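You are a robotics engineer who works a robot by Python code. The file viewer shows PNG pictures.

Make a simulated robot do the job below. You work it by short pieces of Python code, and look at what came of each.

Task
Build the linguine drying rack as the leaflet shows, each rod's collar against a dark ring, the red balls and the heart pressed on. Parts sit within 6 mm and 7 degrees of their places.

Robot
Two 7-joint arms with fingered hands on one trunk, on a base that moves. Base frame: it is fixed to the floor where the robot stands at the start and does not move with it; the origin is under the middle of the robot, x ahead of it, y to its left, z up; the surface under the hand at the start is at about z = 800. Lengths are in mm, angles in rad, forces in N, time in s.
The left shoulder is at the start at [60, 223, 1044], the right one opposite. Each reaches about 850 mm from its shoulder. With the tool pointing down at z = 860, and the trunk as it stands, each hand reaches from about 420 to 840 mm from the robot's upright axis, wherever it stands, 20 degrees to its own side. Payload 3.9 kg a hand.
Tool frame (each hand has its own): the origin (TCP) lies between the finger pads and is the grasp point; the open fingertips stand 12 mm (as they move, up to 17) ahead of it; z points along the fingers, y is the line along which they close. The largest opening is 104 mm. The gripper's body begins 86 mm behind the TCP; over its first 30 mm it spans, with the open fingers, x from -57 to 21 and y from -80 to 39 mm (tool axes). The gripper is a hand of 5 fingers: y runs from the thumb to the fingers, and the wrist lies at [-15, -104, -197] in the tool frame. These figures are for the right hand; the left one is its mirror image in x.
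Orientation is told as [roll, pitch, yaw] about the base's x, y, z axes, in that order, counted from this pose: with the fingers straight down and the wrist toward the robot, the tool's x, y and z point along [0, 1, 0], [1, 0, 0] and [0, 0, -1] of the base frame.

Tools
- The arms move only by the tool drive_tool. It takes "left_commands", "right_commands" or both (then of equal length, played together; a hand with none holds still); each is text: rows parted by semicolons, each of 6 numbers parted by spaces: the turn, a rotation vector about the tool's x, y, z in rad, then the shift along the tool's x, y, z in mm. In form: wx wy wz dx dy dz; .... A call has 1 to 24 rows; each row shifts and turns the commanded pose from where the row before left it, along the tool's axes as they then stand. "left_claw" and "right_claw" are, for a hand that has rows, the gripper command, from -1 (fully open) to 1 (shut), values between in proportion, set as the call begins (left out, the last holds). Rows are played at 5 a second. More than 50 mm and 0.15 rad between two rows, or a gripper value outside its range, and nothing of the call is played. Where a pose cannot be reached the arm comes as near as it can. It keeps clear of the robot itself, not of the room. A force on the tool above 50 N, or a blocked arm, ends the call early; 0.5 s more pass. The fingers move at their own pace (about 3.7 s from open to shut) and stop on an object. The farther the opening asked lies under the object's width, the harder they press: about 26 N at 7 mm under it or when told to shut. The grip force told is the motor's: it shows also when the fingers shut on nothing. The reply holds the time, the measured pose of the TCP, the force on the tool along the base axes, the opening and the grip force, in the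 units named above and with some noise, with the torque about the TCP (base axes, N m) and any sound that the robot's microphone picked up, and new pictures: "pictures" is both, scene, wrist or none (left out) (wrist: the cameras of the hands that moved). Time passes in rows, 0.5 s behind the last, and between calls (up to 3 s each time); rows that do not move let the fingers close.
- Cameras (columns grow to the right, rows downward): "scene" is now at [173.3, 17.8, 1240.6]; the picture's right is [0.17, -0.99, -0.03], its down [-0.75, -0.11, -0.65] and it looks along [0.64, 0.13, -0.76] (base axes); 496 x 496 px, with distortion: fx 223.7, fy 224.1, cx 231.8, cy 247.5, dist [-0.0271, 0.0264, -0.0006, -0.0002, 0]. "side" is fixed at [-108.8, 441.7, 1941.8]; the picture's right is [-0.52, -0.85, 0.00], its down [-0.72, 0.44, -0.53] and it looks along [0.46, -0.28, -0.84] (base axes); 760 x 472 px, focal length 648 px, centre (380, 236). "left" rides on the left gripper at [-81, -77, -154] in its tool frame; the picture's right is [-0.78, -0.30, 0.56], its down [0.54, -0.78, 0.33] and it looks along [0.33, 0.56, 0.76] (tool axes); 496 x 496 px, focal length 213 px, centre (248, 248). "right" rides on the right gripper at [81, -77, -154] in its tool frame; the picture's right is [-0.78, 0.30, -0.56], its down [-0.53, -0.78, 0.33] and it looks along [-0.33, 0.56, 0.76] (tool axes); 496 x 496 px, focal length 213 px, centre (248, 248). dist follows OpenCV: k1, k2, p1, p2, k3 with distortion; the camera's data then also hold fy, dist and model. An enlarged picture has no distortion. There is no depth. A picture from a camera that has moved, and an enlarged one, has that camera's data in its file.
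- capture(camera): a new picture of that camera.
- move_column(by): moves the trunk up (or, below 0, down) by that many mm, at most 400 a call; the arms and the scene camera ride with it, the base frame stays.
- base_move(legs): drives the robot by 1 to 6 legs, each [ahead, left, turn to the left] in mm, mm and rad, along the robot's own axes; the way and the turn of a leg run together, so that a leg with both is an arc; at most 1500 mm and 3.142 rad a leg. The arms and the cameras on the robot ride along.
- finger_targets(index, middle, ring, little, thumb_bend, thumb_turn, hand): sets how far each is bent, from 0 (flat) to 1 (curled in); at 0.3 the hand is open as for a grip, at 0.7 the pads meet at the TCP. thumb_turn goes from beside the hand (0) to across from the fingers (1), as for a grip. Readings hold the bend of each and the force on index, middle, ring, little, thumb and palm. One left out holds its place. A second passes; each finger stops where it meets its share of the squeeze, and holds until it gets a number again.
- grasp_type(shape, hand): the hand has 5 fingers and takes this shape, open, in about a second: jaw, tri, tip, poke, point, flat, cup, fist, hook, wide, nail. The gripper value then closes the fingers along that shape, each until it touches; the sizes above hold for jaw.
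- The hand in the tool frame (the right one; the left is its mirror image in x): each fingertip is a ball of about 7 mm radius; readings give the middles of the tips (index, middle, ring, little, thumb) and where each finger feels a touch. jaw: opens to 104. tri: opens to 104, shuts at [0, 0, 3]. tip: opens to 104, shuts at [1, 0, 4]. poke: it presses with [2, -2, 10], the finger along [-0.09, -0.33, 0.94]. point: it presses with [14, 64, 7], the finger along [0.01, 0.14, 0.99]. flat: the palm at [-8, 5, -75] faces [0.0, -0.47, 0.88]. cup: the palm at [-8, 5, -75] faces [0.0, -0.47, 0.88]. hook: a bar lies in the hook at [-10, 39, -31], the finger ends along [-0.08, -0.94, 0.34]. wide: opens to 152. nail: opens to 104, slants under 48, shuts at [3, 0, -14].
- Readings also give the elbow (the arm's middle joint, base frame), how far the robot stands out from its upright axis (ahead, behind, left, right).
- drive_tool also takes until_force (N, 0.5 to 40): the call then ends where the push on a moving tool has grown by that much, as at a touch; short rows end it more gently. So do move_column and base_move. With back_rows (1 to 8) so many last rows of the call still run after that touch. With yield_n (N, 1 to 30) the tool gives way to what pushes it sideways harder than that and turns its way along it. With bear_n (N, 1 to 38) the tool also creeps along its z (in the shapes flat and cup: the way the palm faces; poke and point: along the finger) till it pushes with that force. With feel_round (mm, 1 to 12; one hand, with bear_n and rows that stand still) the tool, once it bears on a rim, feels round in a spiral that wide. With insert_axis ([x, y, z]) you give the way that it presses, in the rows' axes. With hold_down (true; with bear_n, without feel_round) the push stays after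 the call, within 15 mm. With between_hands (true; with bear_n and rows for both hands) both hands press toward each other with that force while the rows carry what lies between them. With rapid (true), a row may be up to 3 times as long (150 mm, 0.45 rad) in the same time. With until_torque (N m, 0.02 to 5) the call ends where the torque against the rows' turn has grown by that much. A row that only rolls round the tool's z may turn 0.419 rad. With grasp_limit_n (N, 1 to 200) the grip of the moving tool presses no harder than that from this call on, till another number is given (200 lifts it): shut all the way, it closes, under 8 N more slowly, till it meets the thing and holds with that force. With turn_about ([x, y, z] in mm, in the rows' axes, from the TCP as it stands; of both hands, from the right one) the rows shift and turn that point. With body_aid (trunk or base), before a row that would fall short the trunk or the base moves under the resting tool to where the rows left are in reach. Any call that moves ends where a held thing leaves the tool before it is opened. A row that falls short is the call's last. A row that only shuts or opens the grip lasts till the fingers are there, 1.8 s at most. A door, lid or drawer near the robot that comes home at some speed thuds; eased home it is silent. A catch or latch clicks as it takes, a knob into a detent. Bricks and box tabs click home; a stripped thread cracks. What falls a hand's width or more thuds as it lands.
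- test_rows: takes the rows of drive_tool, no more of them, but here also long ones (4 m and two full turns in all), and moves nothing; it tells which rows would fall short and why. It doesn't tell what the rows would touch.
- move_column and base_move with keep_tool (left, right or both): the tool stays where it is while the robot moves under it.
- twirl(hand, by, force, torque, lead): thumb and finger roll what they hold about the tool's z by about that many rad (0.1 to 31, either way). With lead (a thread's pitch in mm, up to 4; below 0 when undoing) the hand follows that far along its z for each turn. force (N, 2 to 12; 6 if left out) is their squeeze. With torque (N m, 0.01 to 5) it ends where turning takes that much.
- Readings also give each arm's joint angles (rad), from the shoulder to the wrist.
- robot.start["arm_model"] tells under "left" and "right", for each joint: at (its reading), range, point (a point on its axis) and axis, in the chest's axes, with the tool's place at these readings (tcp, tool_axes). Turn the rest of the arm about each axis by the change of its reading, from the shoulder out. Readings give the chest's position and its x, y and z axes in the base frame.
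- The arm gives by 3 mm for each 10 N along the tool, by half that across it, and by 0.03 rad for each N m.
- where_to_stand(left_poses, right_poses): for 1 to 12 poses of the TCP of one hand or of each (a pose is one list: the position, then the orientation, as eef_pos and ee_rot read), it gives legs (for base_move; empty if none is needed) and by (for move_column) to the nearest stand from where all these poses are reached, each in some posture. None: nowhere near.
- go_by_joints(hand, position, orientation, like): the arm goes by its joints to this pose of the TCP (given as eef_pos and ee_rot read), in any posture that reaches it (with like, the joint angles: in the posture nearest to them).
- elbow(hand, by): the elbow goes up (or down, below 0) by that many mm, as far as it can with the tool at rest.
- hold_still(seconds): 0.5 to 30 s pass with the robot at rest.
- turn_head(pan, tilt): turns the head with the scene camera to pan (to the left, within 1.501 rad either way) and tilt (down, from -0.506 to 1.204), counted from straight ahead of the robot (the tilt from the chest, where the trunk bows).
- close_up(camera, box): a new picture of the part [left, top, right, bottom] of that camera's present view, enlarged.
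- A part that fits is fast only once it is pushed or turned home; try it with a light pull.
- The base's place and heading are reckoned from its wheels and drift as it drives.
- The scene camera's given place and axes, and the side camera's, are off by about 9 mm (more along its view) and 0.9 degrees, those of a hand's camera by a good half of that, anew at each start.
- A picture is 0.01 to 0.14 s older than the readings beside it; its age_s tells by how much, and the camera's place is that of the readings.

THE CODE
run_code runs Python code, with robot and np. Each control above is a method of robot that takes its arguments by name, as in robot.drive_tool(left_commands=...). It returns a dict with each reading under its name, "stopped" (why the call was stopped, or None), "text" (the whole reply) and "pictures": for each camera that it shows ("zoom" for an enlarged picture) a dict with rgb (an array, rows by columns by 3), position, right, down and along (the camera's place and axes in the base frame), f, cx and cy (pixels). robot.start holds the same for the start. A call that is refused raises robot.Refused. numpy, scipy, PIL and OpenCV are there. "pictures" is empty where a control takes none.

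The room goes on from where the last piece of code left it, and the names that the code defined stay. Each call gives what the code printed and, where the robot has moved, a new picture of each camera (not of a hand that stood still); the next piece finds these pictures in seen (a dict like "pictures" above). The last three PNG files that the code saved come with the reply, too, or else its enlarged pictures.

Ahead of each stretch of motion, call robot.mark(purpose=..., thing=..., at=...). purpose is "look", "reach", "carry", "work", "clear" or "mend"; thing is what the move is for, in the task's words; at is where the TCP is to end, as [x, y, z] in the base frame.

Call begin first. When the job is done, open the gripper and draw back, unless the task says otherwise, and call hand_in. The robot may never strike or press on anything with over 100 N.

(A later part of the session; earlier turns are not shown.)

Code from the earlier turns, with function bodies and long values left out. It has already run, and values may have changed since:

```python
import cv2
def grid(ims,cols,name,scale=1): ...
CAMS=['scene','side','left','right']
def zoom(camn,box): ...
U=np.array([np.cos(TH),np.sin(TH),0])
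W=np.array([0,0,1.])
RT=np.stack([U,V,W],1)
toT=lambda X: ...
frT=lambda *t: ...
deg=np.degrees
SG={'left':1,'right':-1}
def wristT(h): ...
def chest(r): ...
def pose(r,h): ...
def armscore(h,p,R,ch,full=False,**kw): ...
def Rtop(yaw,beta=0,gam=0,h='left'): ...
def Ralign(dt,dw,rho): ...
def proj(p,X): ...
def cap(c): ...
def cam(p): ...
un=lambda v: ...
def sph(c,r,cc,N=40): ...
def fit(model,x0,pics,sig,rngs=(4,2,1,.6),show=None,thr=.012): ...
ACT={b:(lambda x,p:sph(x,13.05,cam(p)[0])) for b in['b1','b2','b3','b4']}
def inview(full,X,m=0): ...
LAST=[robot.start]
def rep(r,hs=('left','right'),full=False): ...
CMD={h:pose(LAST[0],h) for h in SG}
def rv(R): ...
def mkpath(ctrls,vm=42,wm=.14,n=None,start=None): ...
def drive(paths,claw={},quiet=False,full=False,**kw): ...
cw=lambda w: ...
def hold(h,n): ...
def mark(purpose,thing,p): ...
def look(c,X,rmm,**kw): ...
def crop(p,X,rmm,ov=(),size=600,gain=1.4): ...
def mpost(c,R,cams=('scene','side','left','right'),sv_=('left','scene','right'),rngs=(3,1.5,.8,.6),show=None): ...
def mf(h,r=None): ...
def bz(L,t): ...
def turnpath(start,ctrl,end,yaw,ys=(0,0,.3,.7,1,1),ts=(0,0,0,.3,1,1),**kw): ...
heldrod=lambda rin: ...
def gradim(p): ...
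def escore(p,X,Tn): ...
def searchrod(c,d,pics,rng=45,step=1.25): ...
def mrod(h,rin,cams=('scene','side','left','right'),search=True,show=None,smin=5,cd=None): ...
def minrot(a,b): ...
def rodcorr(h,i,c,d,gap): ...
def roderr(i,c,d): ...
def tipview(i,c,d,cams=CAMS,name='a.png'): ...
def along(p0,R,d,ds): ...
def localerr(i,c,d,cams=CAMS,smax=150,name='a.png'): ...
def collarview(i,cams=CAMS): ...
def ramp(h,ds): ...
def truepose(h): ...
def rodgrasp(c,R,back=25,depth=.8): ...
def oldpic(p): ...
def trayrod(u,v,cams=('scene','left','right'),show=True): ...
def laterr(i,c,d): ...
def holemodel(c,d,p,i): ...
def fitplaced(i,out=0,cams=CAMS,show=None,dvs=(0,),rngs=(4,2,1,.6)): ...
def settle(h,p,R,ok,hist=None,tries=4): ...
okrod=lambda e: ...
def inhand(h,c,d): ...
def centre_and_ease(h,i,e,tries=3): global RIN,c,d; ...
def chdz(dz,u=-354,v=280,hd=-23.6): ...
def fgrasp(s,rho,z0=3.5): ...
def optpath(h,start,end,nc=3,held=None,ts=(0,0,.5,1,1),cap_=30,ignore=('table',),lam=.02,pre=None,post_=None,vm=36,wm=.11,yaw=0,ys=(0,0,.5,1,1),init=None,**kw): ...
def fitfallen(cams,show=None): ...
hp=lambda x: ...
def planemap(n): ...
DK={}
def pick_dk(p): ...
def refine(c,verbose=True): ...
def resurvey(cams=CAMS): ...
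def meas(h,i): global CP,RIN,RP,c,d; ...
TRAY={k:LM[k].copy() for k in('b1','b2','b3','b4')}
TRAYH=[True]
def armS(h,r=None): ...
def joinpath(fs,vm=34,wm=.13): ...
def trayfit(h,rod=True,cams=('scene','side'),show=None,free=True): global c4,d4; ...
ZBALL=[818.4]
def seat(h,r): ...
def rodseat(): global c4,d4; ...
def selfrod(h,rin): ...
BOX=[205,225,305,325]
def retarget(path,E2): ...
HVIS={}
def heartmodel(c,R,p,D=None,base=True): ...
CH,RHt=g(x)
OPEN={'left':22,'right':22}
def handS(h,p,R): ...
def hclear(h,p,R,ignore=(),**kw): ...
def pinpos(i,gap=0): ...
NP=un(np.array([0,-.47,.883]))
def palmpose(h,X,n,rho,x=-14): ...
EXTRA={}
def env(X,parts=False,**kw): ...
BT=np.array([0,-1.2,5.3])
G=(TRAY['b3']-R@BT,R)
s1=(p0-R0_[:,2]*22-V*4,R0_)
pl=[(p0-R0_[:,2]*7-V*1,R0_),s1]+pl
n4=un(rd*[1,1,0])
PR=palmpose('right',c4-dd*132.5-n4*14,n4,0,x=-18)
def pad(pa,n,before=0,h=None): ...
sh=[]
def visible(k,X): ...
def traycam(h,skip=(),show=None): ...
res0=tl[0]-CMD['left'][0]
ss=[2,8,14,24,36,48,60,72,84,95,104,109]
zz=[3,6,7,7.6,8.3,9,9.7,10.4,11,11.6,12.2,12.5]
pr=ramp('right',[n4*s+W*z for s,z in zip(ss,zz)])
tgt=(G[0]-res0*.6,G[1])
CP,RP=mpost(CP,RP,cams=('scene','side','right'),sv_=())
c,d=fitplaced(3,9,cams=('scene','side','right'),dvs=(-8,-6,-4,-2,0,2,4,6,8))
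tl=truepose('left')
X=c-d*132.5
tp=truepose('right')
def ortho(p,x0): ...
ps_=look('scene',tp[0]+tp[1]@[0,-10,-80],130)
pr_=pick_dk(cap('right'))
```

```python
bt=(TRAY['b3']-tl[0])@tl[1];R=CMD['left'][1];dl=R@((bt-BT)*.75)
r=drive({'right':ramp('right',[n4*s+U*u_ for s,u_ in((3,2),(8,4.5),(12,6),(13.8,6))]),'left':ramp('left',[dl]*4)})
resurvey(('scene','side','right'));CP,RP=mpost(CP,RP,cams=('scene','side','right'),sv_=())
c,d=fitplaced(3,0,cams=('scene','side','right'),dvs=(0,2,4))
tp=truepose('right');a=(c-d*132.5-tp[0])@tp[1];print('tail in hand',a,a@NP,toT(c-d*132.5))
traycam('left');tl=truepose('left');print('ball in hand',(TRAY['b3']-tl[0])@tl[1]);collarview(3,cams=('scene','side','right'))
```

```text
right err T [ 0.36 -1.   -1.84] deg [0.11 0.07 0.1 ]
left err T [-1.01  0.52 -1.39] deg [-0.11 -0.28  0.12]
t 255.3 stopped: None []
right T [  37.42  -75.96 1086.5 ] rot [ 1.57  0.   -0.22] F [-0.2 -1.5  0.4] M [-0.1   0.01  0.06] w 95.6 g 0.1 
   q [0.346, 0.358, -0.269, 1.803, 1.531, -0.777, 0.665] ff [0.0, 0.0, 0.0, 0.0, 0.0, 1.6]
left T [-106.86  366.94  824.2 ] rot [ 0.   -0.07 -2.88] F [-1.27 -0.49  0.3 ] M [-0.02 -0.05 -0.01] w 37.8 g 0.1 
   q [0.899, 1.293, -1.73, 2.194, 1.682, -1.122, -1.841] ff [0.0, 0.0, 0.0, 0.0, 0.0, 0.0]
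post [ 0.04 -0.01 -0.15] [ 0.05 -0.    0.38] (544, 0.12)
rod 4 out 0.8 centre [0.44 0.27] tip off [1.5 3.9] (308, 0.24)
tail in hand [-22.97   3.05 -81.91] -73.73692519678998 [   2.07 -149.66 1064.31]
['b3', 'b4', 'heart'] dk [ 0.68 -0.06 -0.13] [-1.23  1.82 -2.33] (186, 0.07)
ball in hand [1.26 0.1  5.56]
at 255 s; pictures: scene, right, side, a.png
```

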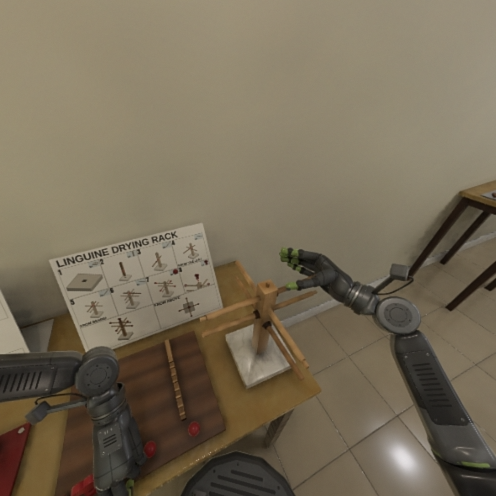

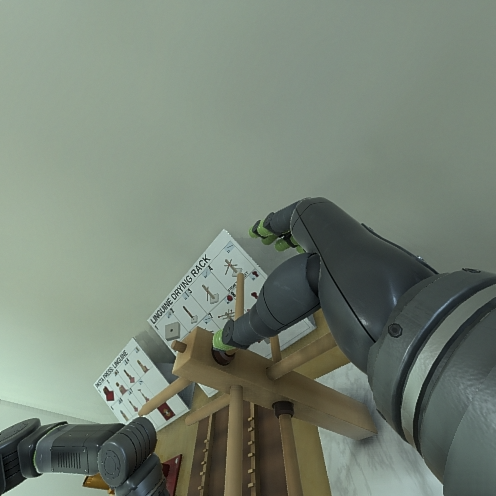

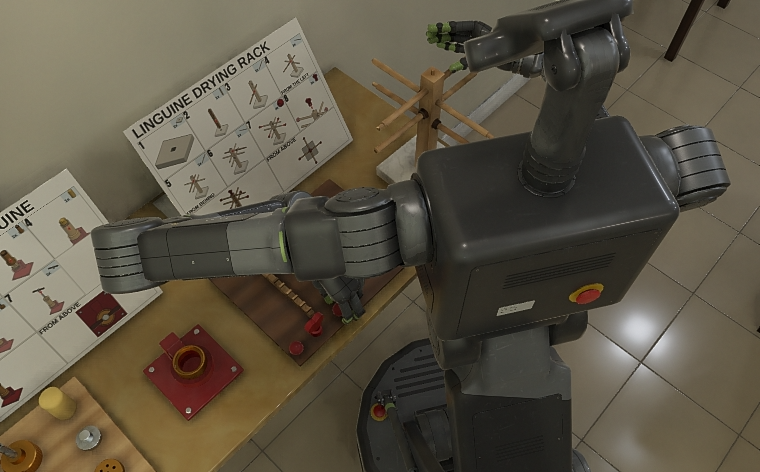

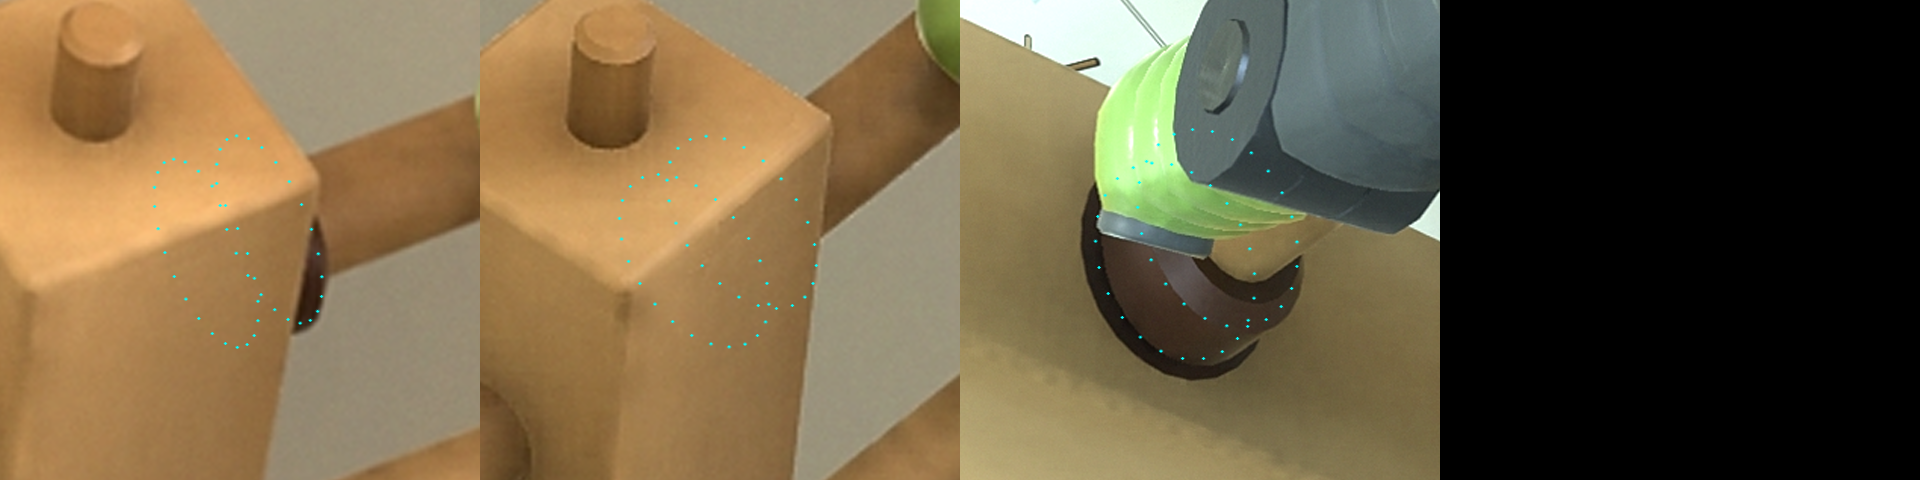

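```python
mark('reach','red ball',G[0])
r=drive({'left':hold('left',3)},claw={'left':1},grasp_limit_n=18,full=True);print(seat('left',r))
def fitball(X,cams,show=None,sig=3):
    pics=[look(k,X,22) for k in cams];X=fit(lambda x,p:sph(x,12.95,cam(p)[0],60),X,pics,[sig]*3,rngs=(4,2,1,.6),show=show);print('ball',toT(X),fit.q);return X
traycam('left',skip=('b3',));resurvey(('side',));Xb=fitball(TRAY['b3'],('left','side'));tl=truepose('left');print('in hand',(Xb-tl[0])@tl[1],(Xb-TRAY['b3'])@RT)
grid([crop(look(k,Xb,35),Xb,32,gain=2.) for k in('left','side')],3,'a.png')
```

```text
left err T [-1.88  0.34  0.31] deg [-0.11 -0.16  0.18]
t 257.3 stopped: None []
left T [-107.74  366.76  825.9 ] rot [ 0.   -0.07 -2.88] F [ 0.28 -0.49  4.2 ] M [0.01 0.02 0.  ] w 16.4 g 17.7 
   q [0.901, 1.295, -1.728, 2.196, 1.684, -1.124, -1.84] ff [8.0, 7.3, 0.2, 0.1, 16.1, 0.0]
   tips [[-9.7, 13.1, 3.8], [8.8, 12.3, 3.1], [25.6, -6.7, -62.1], [36.3, -7.9, -68.2], [0.2, -17.6, 1.8]] [('left_touch', [[-8.8, 10.0, 5.6], [6.9, 9.8, 5.3], None, None, [0.1, -12.1, 3.3]])]
([1.8, 2.2, 1.5], [5.6, 5.3, 3.3])
['b4', 'heart'] dk [-0.69  0.09 -0.77] [-0.46  0.04  0.08] (138, 0.06)
ball [-106.98  366.41  819.12] (91, 0.13)
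in hand [-0.02 -0.83  7.63] [-0.2  -0.09  1.04]
at 257 s; pictures: scene, left, side, a.png
```

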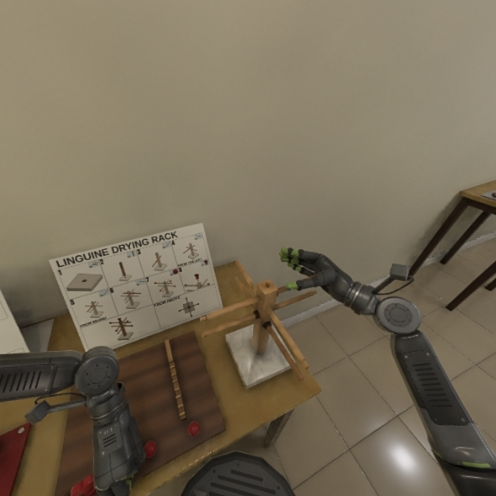

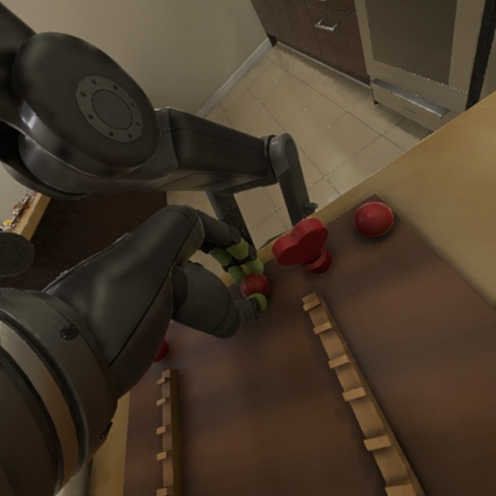

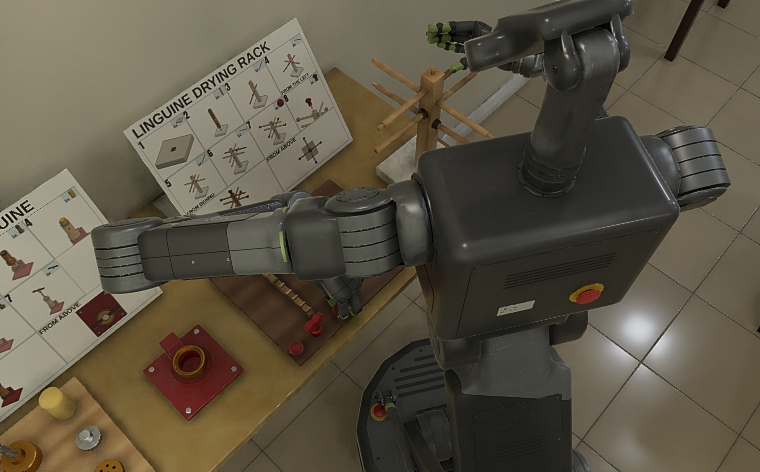

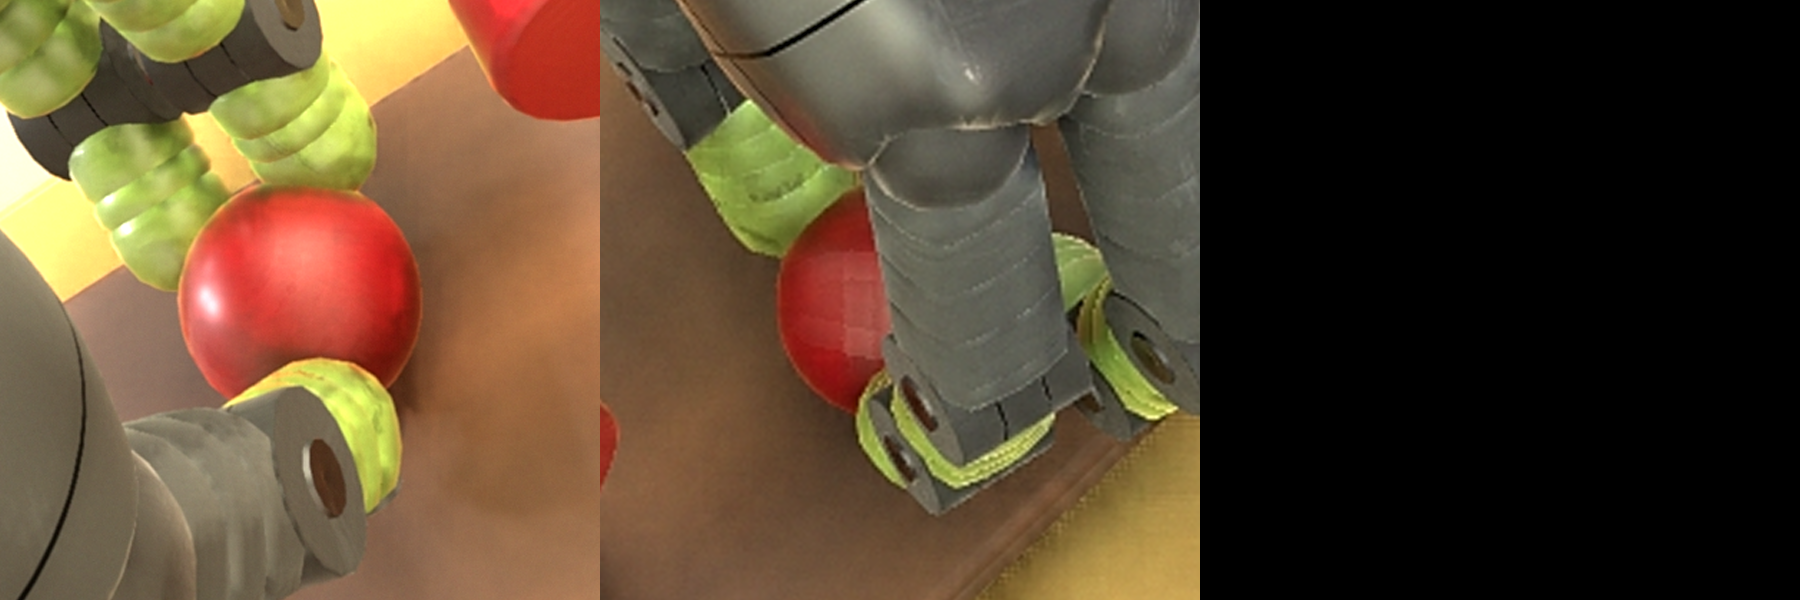

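```python
BT=np.array([0,-1.2,3.0]);R=CMD['left'][1]
r=drive({'left':hold('left',4)+ramp('left',[R@[.6,.6,2.2]])},claw={'left':cw(32)},quiet=True)
def ballseat(h,b,cams):
    traycam(h,skip=(b,));resurvey([k for k in cams if k!=h])
    pics=[look(k,TRAY[b],22) for k in cams];X=fit(lambda x,p:sph(x,12.95,cam(p)[0],60),TRAY[b]*[1,1,0]+W*ZBALL[0],pics,[3,3,.05],rngs=(4,2,1,.6));print('moved',(X-TRAY[b])@RT,fit.q);TRAY[b]=X
    t=truepose(h);a=(X-t[0])@t[1];a2=(X-pose(LAST[0],h)[0])@t[1];print('in hand',a,'by readings',a2,'F',mf(h));return a*.65+a2*.35
for k in range(3):
    a=ballseat('left','b3',('left','side'))
    if abs(a[2]-BT[2])<.7 and abs(a[0])<1.5 and abs(a[1]-BT[1])<2:
        r=drive({'left':hold('left',2)},claw={'left':1},grasp_limit_n=9,full=True);print(seat('left',r));a=ballseat('left','b3',('left','side'));break
    if k<2: r=drive({'left':ramp('left',[R@((a-BT)*.7)])},quiet=True)
Xb=TRAY['b3'];grid([crop(look(k,Xb,35),Xb,32,gain=2.) for k in('left','side')],3,'a.png')
```

```text
['b4', 'heart'] dk [ 0.02 -0.05 -0.23] [-0.4   0.25 -0.39] (138, 0.07)
moved [0.61 0.15 0.04] (104, 0.1)
in hand [-0.45 -1.47  4.92] by readings [-0.58 -1.65  4.79] F [ 0.1  -0.03  0.1 ]
['b4', 'heart'] dk [ 0.08 -0.09 -0.06] [-0.26  0.19 -0.64] (138, 0.06)
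moved [ 0.05  0.02 -0.  ] (104, 0.11)
in hand [-1.42 -1.49  4.79] by readings [-1.57 -1.54  4.8 ] F [-0.1   0.03  4.7 ]
['b4', 'heart'] dk [0.07 0.   0.1 ] [-0.24  0.32  0.28] (138, 0.07)
moved [ 0.02 -0.05  0.  ] (102, 0.13)
in hand [-1.4  -1.09  4.77] by readings [-1.44 -1.12  4.92] F [ 1.34 -0.78  4.2 ]
at 261 s; pictures: scene, left, side, a.png
```

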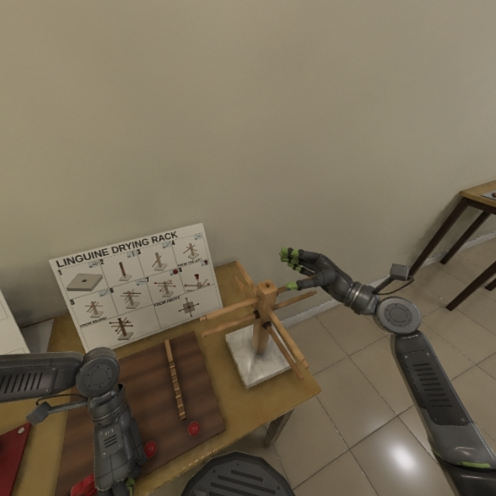

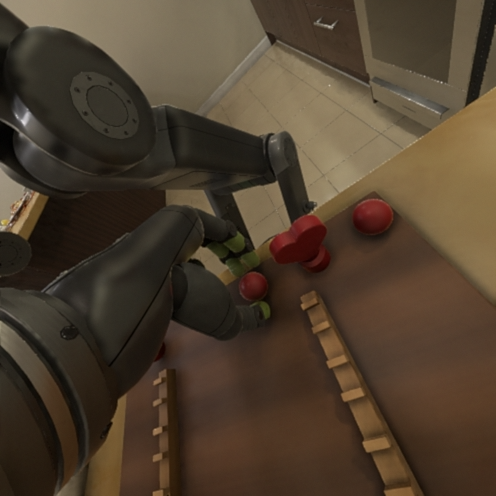

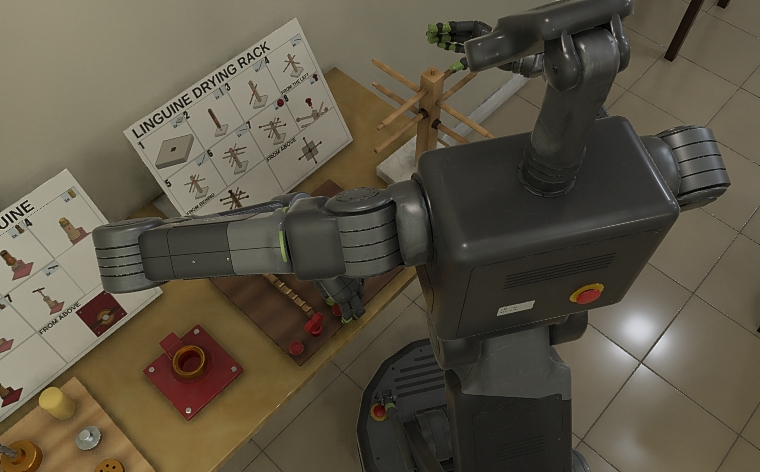

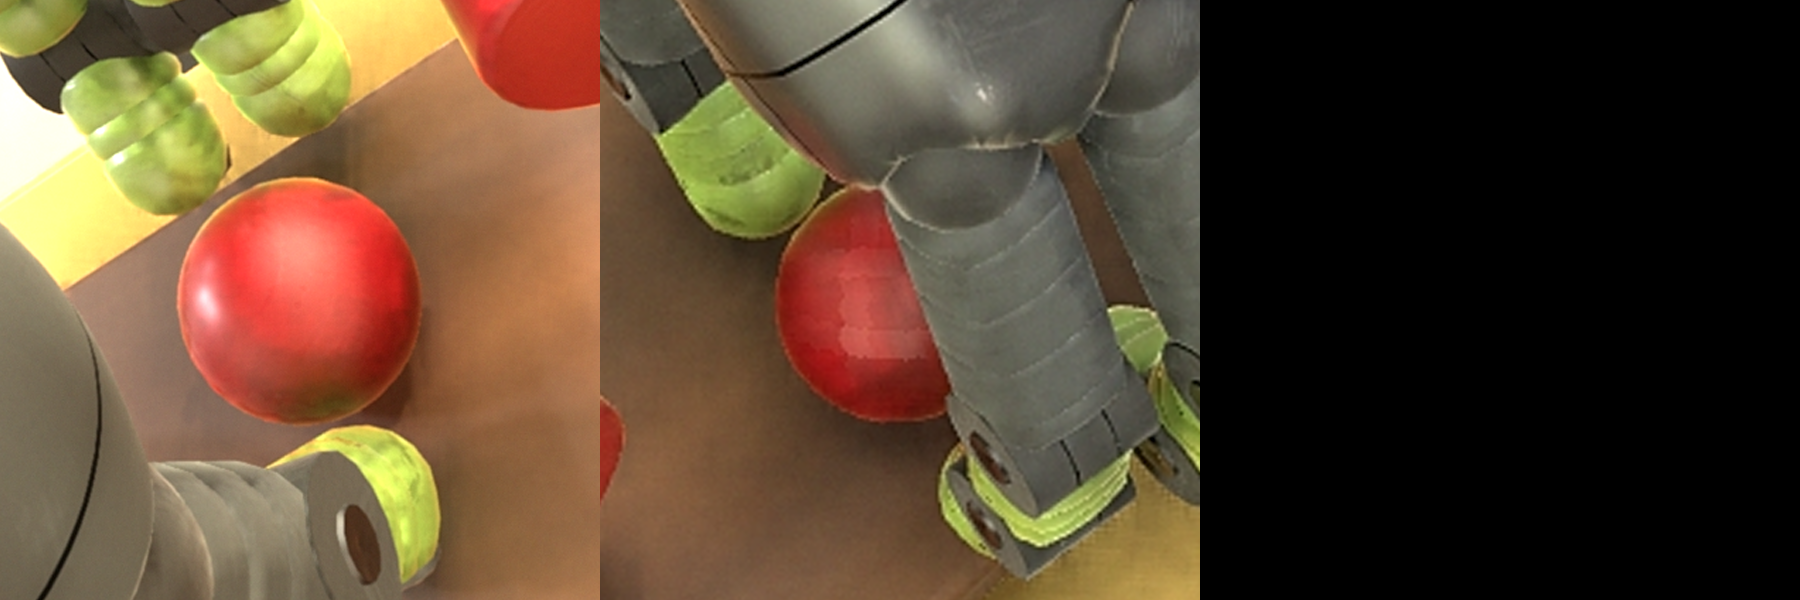

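```python
rep(LAST[0],['left'],True);print(toT(CMD['left'][0]))
tl=truepose('left');print(toT(tl[0]))
for t in LAST[0]['left_touch']:
    if t: print(toT(tl[0]+tl[1]@t))
grid([crop(look(k,Xb,45),Xb,42,gain=2.) for k in('left','side','scene')],3,'a.png')
```

```text
t 260.7 stopped: None []
left T [-106.92  365.19  823.1 ] rot [ 0.   -0.06 -2.88] F [ 1.34 -0.78  4.2 ] M [ 0.03 -0.16  0.  ] w 31.1 g 0.0 
   q [0.894, 1.288, -1.731, 2.189, 1.674, -1.117, -1.84] ff [0.1, 0.0, 0.0, 0.0, 4.9, 0.0]
   tips [[-8.6, 23.5, 4.1], [8.4, 23.1, 4.1], [25.2, -6.8, -55.8], [36.3, -7.6, -61.9], [-0.2, -22.9, 3.1]] [('left_touch', [None, None, None, None, [-4.0, -27.3, 12.0]])]
[-106.33  367.2   820.85]
[-106.9   365.23  822.95]
[-80.41 369.24 809.26]
at 261 s; pictures: a.png
```

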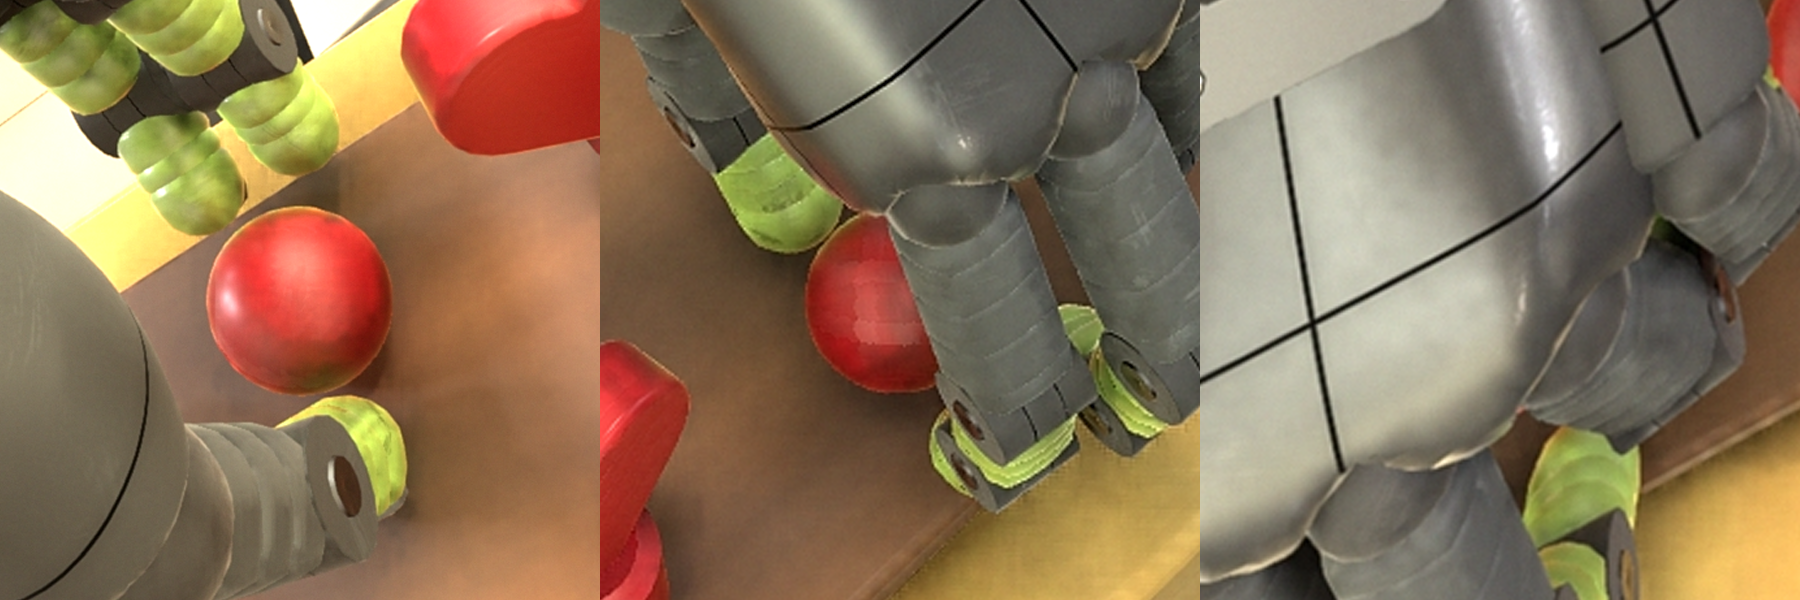

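```python
R=Rtop(180,0,0);p0=CMD['left'][0]
tg=frT(toT(TRAY['b3'])[0]-1.2+.6,toT(TRAY['b3'])[1]+1.0,821.6)
r=drive({'left':[((p0+tg)/2+W*1.8,Rtop(180,0,1.5)),(tg+W*1,R),(tg,R)]},full=True)
a=ballseat('left','b3',('left','side'))
if abs(a[2]-BT[2])<.9 and abs(a[0])<1.5 and abs(a[1]-BT[1])<2:
    r=drive({'left':hold('left',2)},claw={'left':1},grasp_limit_n=8,full=True);print(seat('left',r));a=ballseat('left','b3',('left','side'))
Xb=TRAY['b3'];grid([crop(look(k,Xb,35),Xb,32,gain=2.) for k in('left','side')],3,'a.png')
```

```text
left err T [-2.64  0.82 -0.1 ] deg [-0.23  0.23  0.11]
t 261.5 stopped: None []
left T [-109.36  368.44  821.5 ] rot [ 0.   -0.   -2.88] F [-0.15 -0.17  0.1 ] M [-0.04  0.   -0.01] w 30.3 g 0.1 
   q [0.887, 1.3, -1.74, 2.238, 1.578, -1.091, -1.772] ff [0.0, 0.1, 0.0, 0.1, 0.1, 0.0]
   tips [[-8.6, 23.5, 4.1], [8.4, 23.1, 4.1], [25.2, -6.8, -55.8], [36.3, -7.6, -61.9], [-0.2, -22.9, 3.1]] []
['b4', 'heart'] dk [-0.43 -0.68  0.24] [-0.18  0.02  1.09] (138, 0.05)
moved [-0.02 -0.03 -0.02] (102, 0.11)
in hand [ 1.74 -4.    3.7 ] by readings [ 1.83 -3.23  3.4 ] F [-0.15 -0.17  0.1 ]
at 262 s; pictures: scene, left, side, a.png
```

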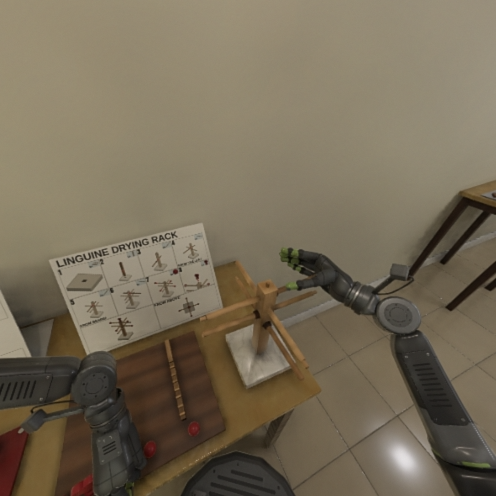

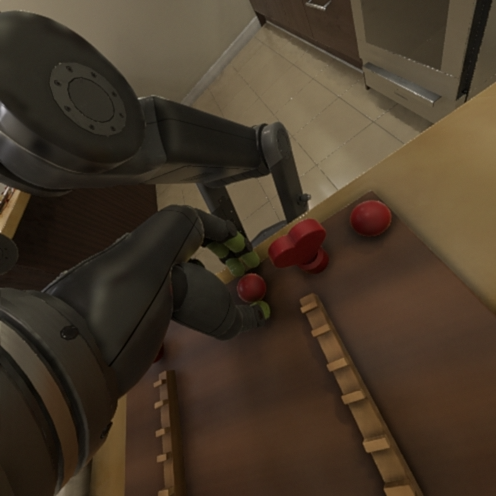

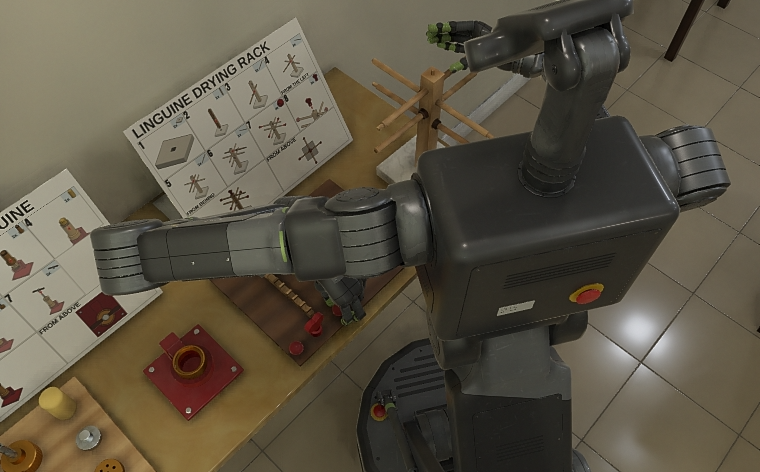

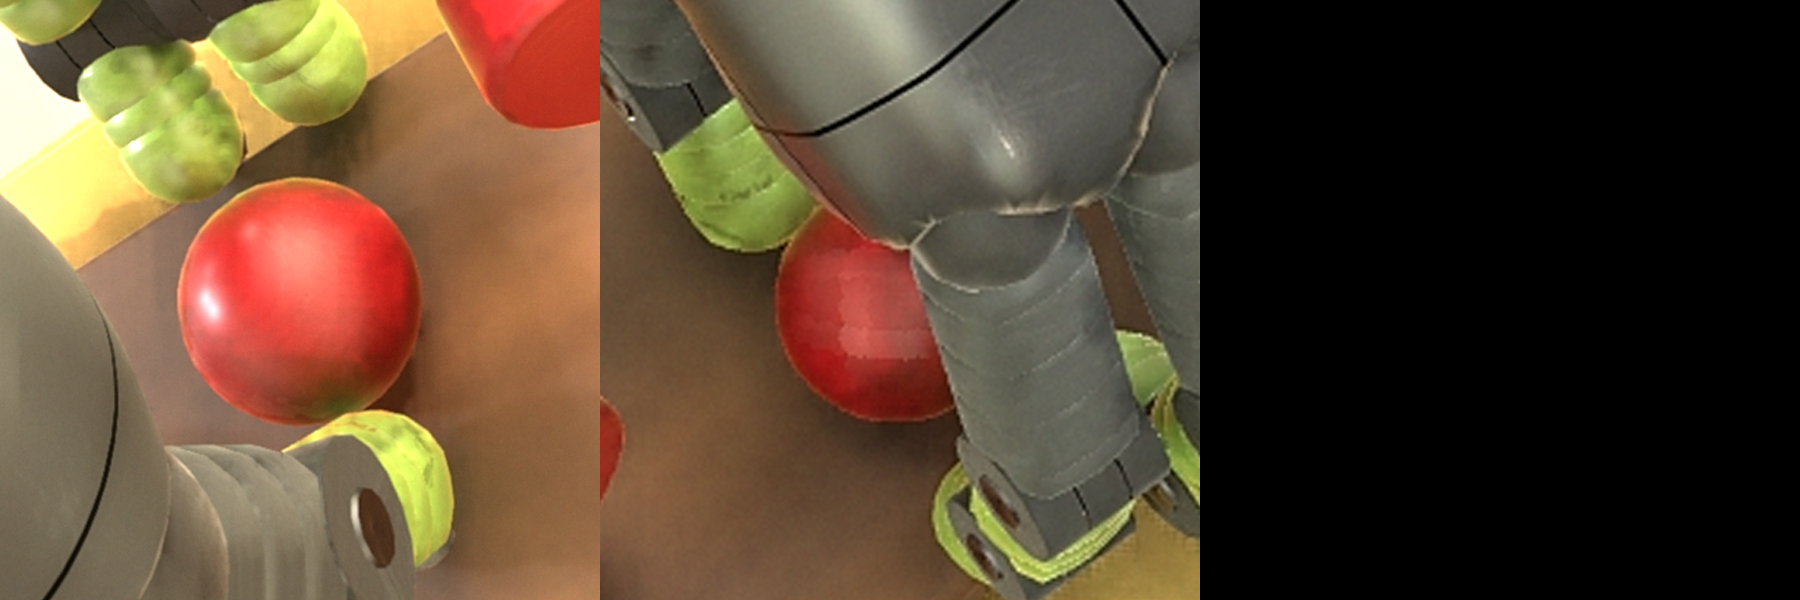

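```python
for k in range(2):
    r=drive({'left':ramp('left',[R@((a-BT)*[.75,.8,1.1])])},quiet=True)
    a=ballseat('left','b3',('left','side'))
    if a[2]-BT[2]<.8 and abs(a[0])<1.6 and abs(a[1]-BT[1])<2.2:
        r=drive({'left':hold('left',2)},claw={'left':1},grasp_limit_n=8,full=True);print(seat('left',r));a=ballseat('left','b3',('left','side'));break
Xb=TRAY['b3'];grid([crop(look(k,Xb,35),Xb,32,gain=2.) for k in('left','side')],3,'a.png')
```

```text
['b4', 'heart'] dk [ 0.86 -0.18 -0.72] [-0.37  1.46 -0.12] (138, 0.05)
moved [-0.01 -0.03  0.01] (107, 0.14)
in hand [0.48 0.17 1.35] by readings [-0.72 -0.5   1.39] F [-0.13  1.07  2.3 ]
left err T [-2.03 -0.74 -1.65] deg [-0.23  0.23  0.11]
t 264.0 stopped: None []
left T [-106.72  365.55  819.3 ] rot [ 0.   -0.   -2.88] F [0.14 0.89 2.  ] M [0.03 0.04 0.01] w 16.3 g 7.9 
   q [0.888, 1.295, -1.737, 2.229, 1.585, -1.094, -1.775] ff [5.5, 3.9, 0.0, 0.1, 7.7, 0.1]
   tips [[-8.5, 14.6, 3.9], [8.7, 15.0, 4.7], [23.7, -6.3, -62.1], [36.2, -7.4, -67.7], [0.0, -18.2, 2.6]] [('left_touch', [[-6.3, 12.2, 5.8], [6.0, 10.1, 3.0], None, None, [-0.4, -11.8, 3.3]])]
([1.9, -1.7, 0.7], [5.8, 3.0, 3.3])
['b4', 'heart'] dk [ 0.91 -0.11 -0.75] [-0.58  1.47 -0.19] (138, 0.05)
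moved [-0.08 -0.44 -0.01] (101, 0.17)
in hand [0.62 0.29 1.12] by readings [-0.58 -0.5   1.2 ] F [-0.62  0.23  1.66]
at 264 s; pictures: scene, left, side, a.png
```

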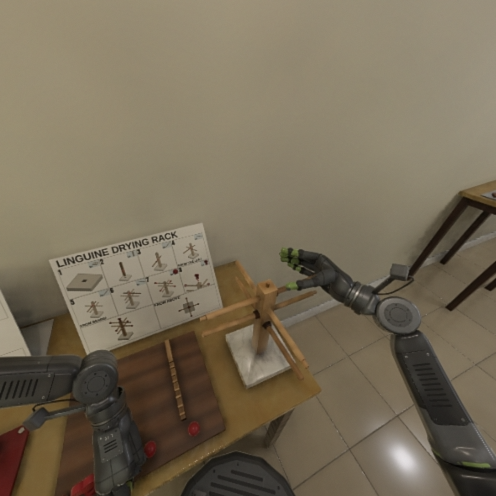

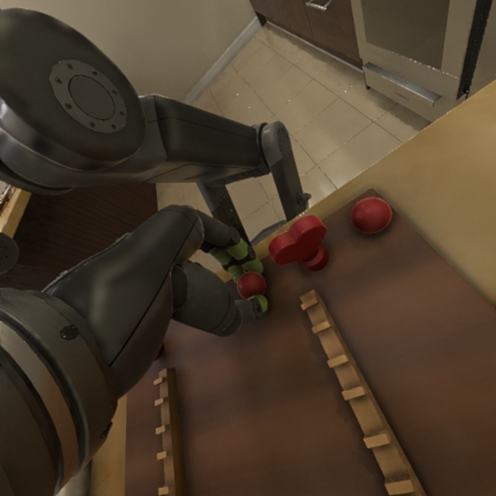

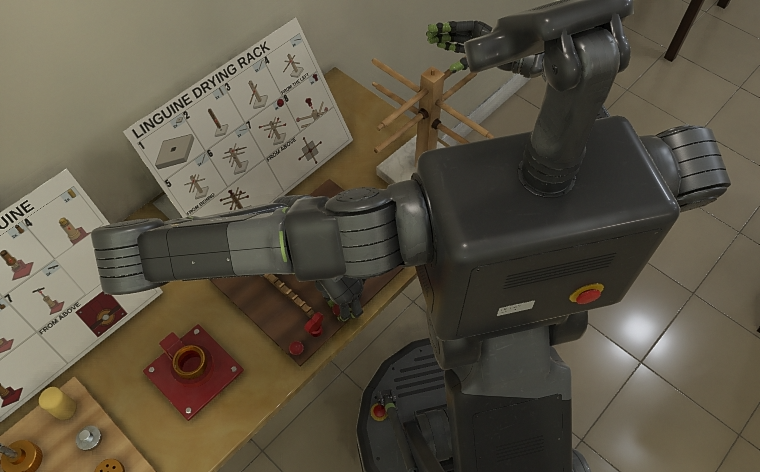

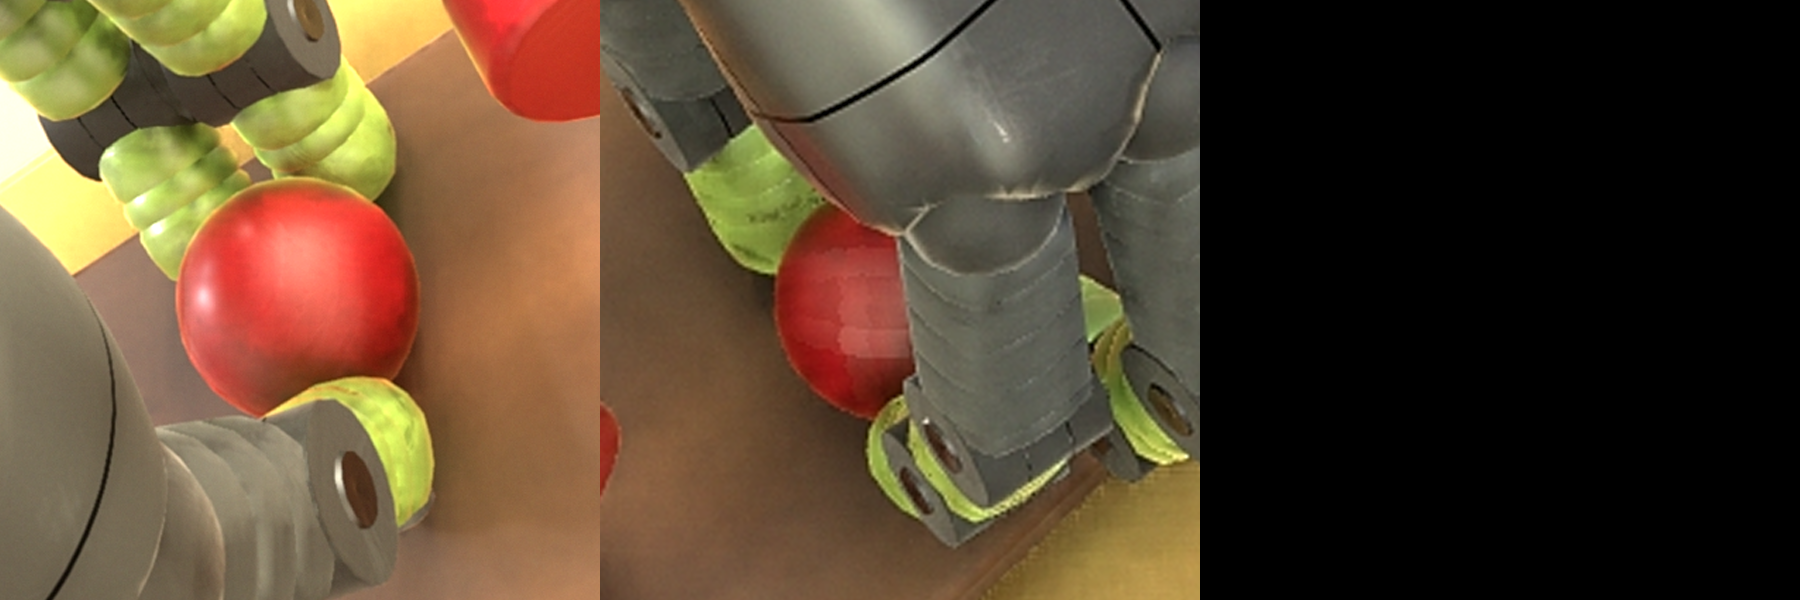

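```python
tl=truepose('left');AT=tl[1].T@-W;A_=zoom('left',BOX)['rgb'].copy()
mark('carry','red ball',pinpos(3)[0])
r=drive({'left':ramp('left',[W*1.5,W*4,W*7])},full=True);print(seat('left',r))
Xb=TRAY.pop('b3')
traycam('left');resurvey(('side',));Xb=fitball(Xb+W*6,('left','side'));tl=truepose('left');BIN=(Xb-tl[0])@tl[1];print('in hand',BIN)
B_=zoom('left',BOX)['rgb'].copy();grid([A_,B_,np.clip(128+(B_.astype(float)-A_)*4,0,255).astype(np.uint8)],3,'a.png',1.3)
OPEN['left']=17;ch=chest(LAST[0]);c_,rd=pinpos(3)
for rho in range(-180,181,20):
    R=Ralign(AT,-un(rd*[1,1,0]),rho);p=c_+rd*25-R@BIN;sc,q=armscore('left',p,R,ch);print(rho,round(sc),q,'wrist',toT(p+R@wristT('left')).round(),'cam',toT(p+R@[-81,-77,-154]).round(),hclear('left',c_-R@BIN,R,ignore=('rod4',)),'turn %.0f'%deg(np.linalg.norm(rv(R.T@CMD['left'][1]))))
```

```text
left err T [-0.3   0.66 -0.75] deg [-0.23  0.23  0.11]
t 265.1 stopped: None []
left T [-104.99  366.95  827.2 ] rot [ 0.   -0.   -2.88] F [-0.46  0.23 -0.4 ] M [ 0.02 -0.01 -0.03] w 15.9 g 8.0 
   q [0.897, 1.309, -1.728, 2.246, 1.593, -1.108, -1.77] ff [4.3, 3.7, 0.0, 0.0, 7.5, 0.1]
   tips [[-8.5, 14.6, 3.9], [8.5, 14.8, 3.5], [25.0, -5.3, -64.7], [36.5, -5.7, -70.6], [-0.6, -18.7, 2.9]] [('left_touch', [[-5.8, 10.2, 4.2], [5.9, 10.1, 3.3], None, None, [-0.9, -11.4, 2.7]])]
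([0.3, -0.2, -0.2], [4.2, 3.3, 2.7])
['b4', 'heart'] dk [ 1.66 -0.66 -2.08] [-0.31  2.44  1.06] (138, 0.06)
ball [-105.23  366.42  825.05] (104, 0.15)
in hand [3.17 1.55 2.78]
-180 69 [-0.31  0.92 -0.34  2.05  0.3   0.94  0.47] wrist [  9. 372. 962.] cam [-87. 328. 989.] (np.float64(26.088710613194912), 'rod2') turn 120
-160 79 [-0.23  0.95 -0.33  1.99  0.1   1.04  0.38] wrist [ 45. 373. 972.] cam [-55. 329. 965.] (np.float64(26.032738518999658), 'rod2') turn 110
-140 83 [-0.15  0.99 -0.31  1.96 -0.07  1.11  0.27] wrist [ 75. 373. 994.] cam [-16. 329. 953.] (np.float64(29.095378767902197), 'rod2') turn 101
-120 81 [-0.12  0.97 -0.21  1.97 -0.33  1.16  0.23] wrist [  95.  373. 1025.] cam [ 24. 329. 955.] (np.float64(34.406372835873476), 'rod2') turn 94
-100 74 [-0.1   0.94 -0.1   2.02 -0.57  1.2   0.19] wrist [ 104.  373. 1061.] cam [ 61. 329. 971.] (np.float64(40.81740369094979), 'rod2') turn 91
-80 63 [-0.09  0.84  0.05  2.1  -0.87  1.3   0.19] wrist [ 100.  373. 1098.] cam [ 90. 329. 999.] (np.float64(34.842679526666004), 'rod2') turn 91
-60 47 [-0.08  0.8   0.14  2.2  -1.11  1.36  0.11] wrist [  84.  373. 1131.] cam [ 109.  330. 1034.] (np.float64(30.15787000053878), 'rod2') turn 94
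-40 29 [-0.15  1.43 -0.11  2.32  2.24 -0.75  2.79] wrist [  57.  373. 1157.] cam [ 113.  330. 1074.] (np.float64(25.524771033973217), 'rod2') turn 100
-20 9 [ 2.17 -0.24  2.47  2.45 -1.51 -1.64  0.37] wrist [  23.  372. 1172.] cam [ 104.  330. 1113.] (np.float64(23.94171033267856), 'rod2') turn 109
0 -9 [ 2.27 -0.14  2.59  2.57 -1.3  -1.45 -0.04] wrist [ -14.  372. 1175.] cam [  82.  329. 1147.] (np.float64(26.667792824785465), 'rod2') turn 120
20 -24 [ 2.28 -0.    2.72  2.67 -1.02 -1.42 -0.57] wrist [ -49.  372. 1164.] cam [  50.  329. 1171.] (np.float64(24.2291142616086), 'rod2') turn 132
40 -31 [ 2.09 -0.06  2.77  2.72 -0.76 -1.76 -0.94] wrist [ -79.  372. 1142.] cam [  12.  329. 1183.] (np.float64(25.554639872538026), 'rod2') turn 145
60 -29 [-0.44 -0.16  0.33  2.7   0.79 -1.21  1.38] wrist [-100.  372. 1112.] cam [ -28.  329. 1181.] (np.float64(30.02216028305091), 'rod2') turn 159
80 -17 [-0.57 -0.19  0.29  2.63  0.97 -0.87  0.86] wrist [-109.  372. 1076.] cam [ -65.  328. 1165.] (np.float64(34.10680766775444), 'rod2') turn 173
100 0 [-0.63 -0.13  0.25  2.51  1.37 -0.63  0.23] wrist [-105.  372. 1039.] cam [ -95.  328. 1138.] (np.float64(37.11280035319151), 'rod2') turn 173
120 19 [-0.6  -0.06  0.24  2.38  1.9  -0.6  -0.51] wrist [ -89.  372. 1005.] cam [-113.  328. 1102.] (np.float64(41.042550149730005), 'rod2') turn 159
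140 38 [-0.54  0.02  0.23  2.26  2.26 -0.73 -1.08] wrist [-62. 372. 979.] cam [-118.  328. 1062.] (np.float64(34.61279132733927), 'rod2') turn 146
160 55 [-0.5   0.4   0.05  2.14 -0.31  0.76  1.29] wrist [-28. 372. 964.] cam [-109.  328. 1023.] (np.float64(29.245688731186277), 'rod2') turn 133
180 69 [-0.31  0.92 -0.34  2.05  0.3   0.94  0.47] wrist [  9. 372. 962.] cam [-87. 328. 989.] (np.float64(26.088710613194912), 'rod2') turn 120
at 265 s; pictures: scene, left, side, a.png
```

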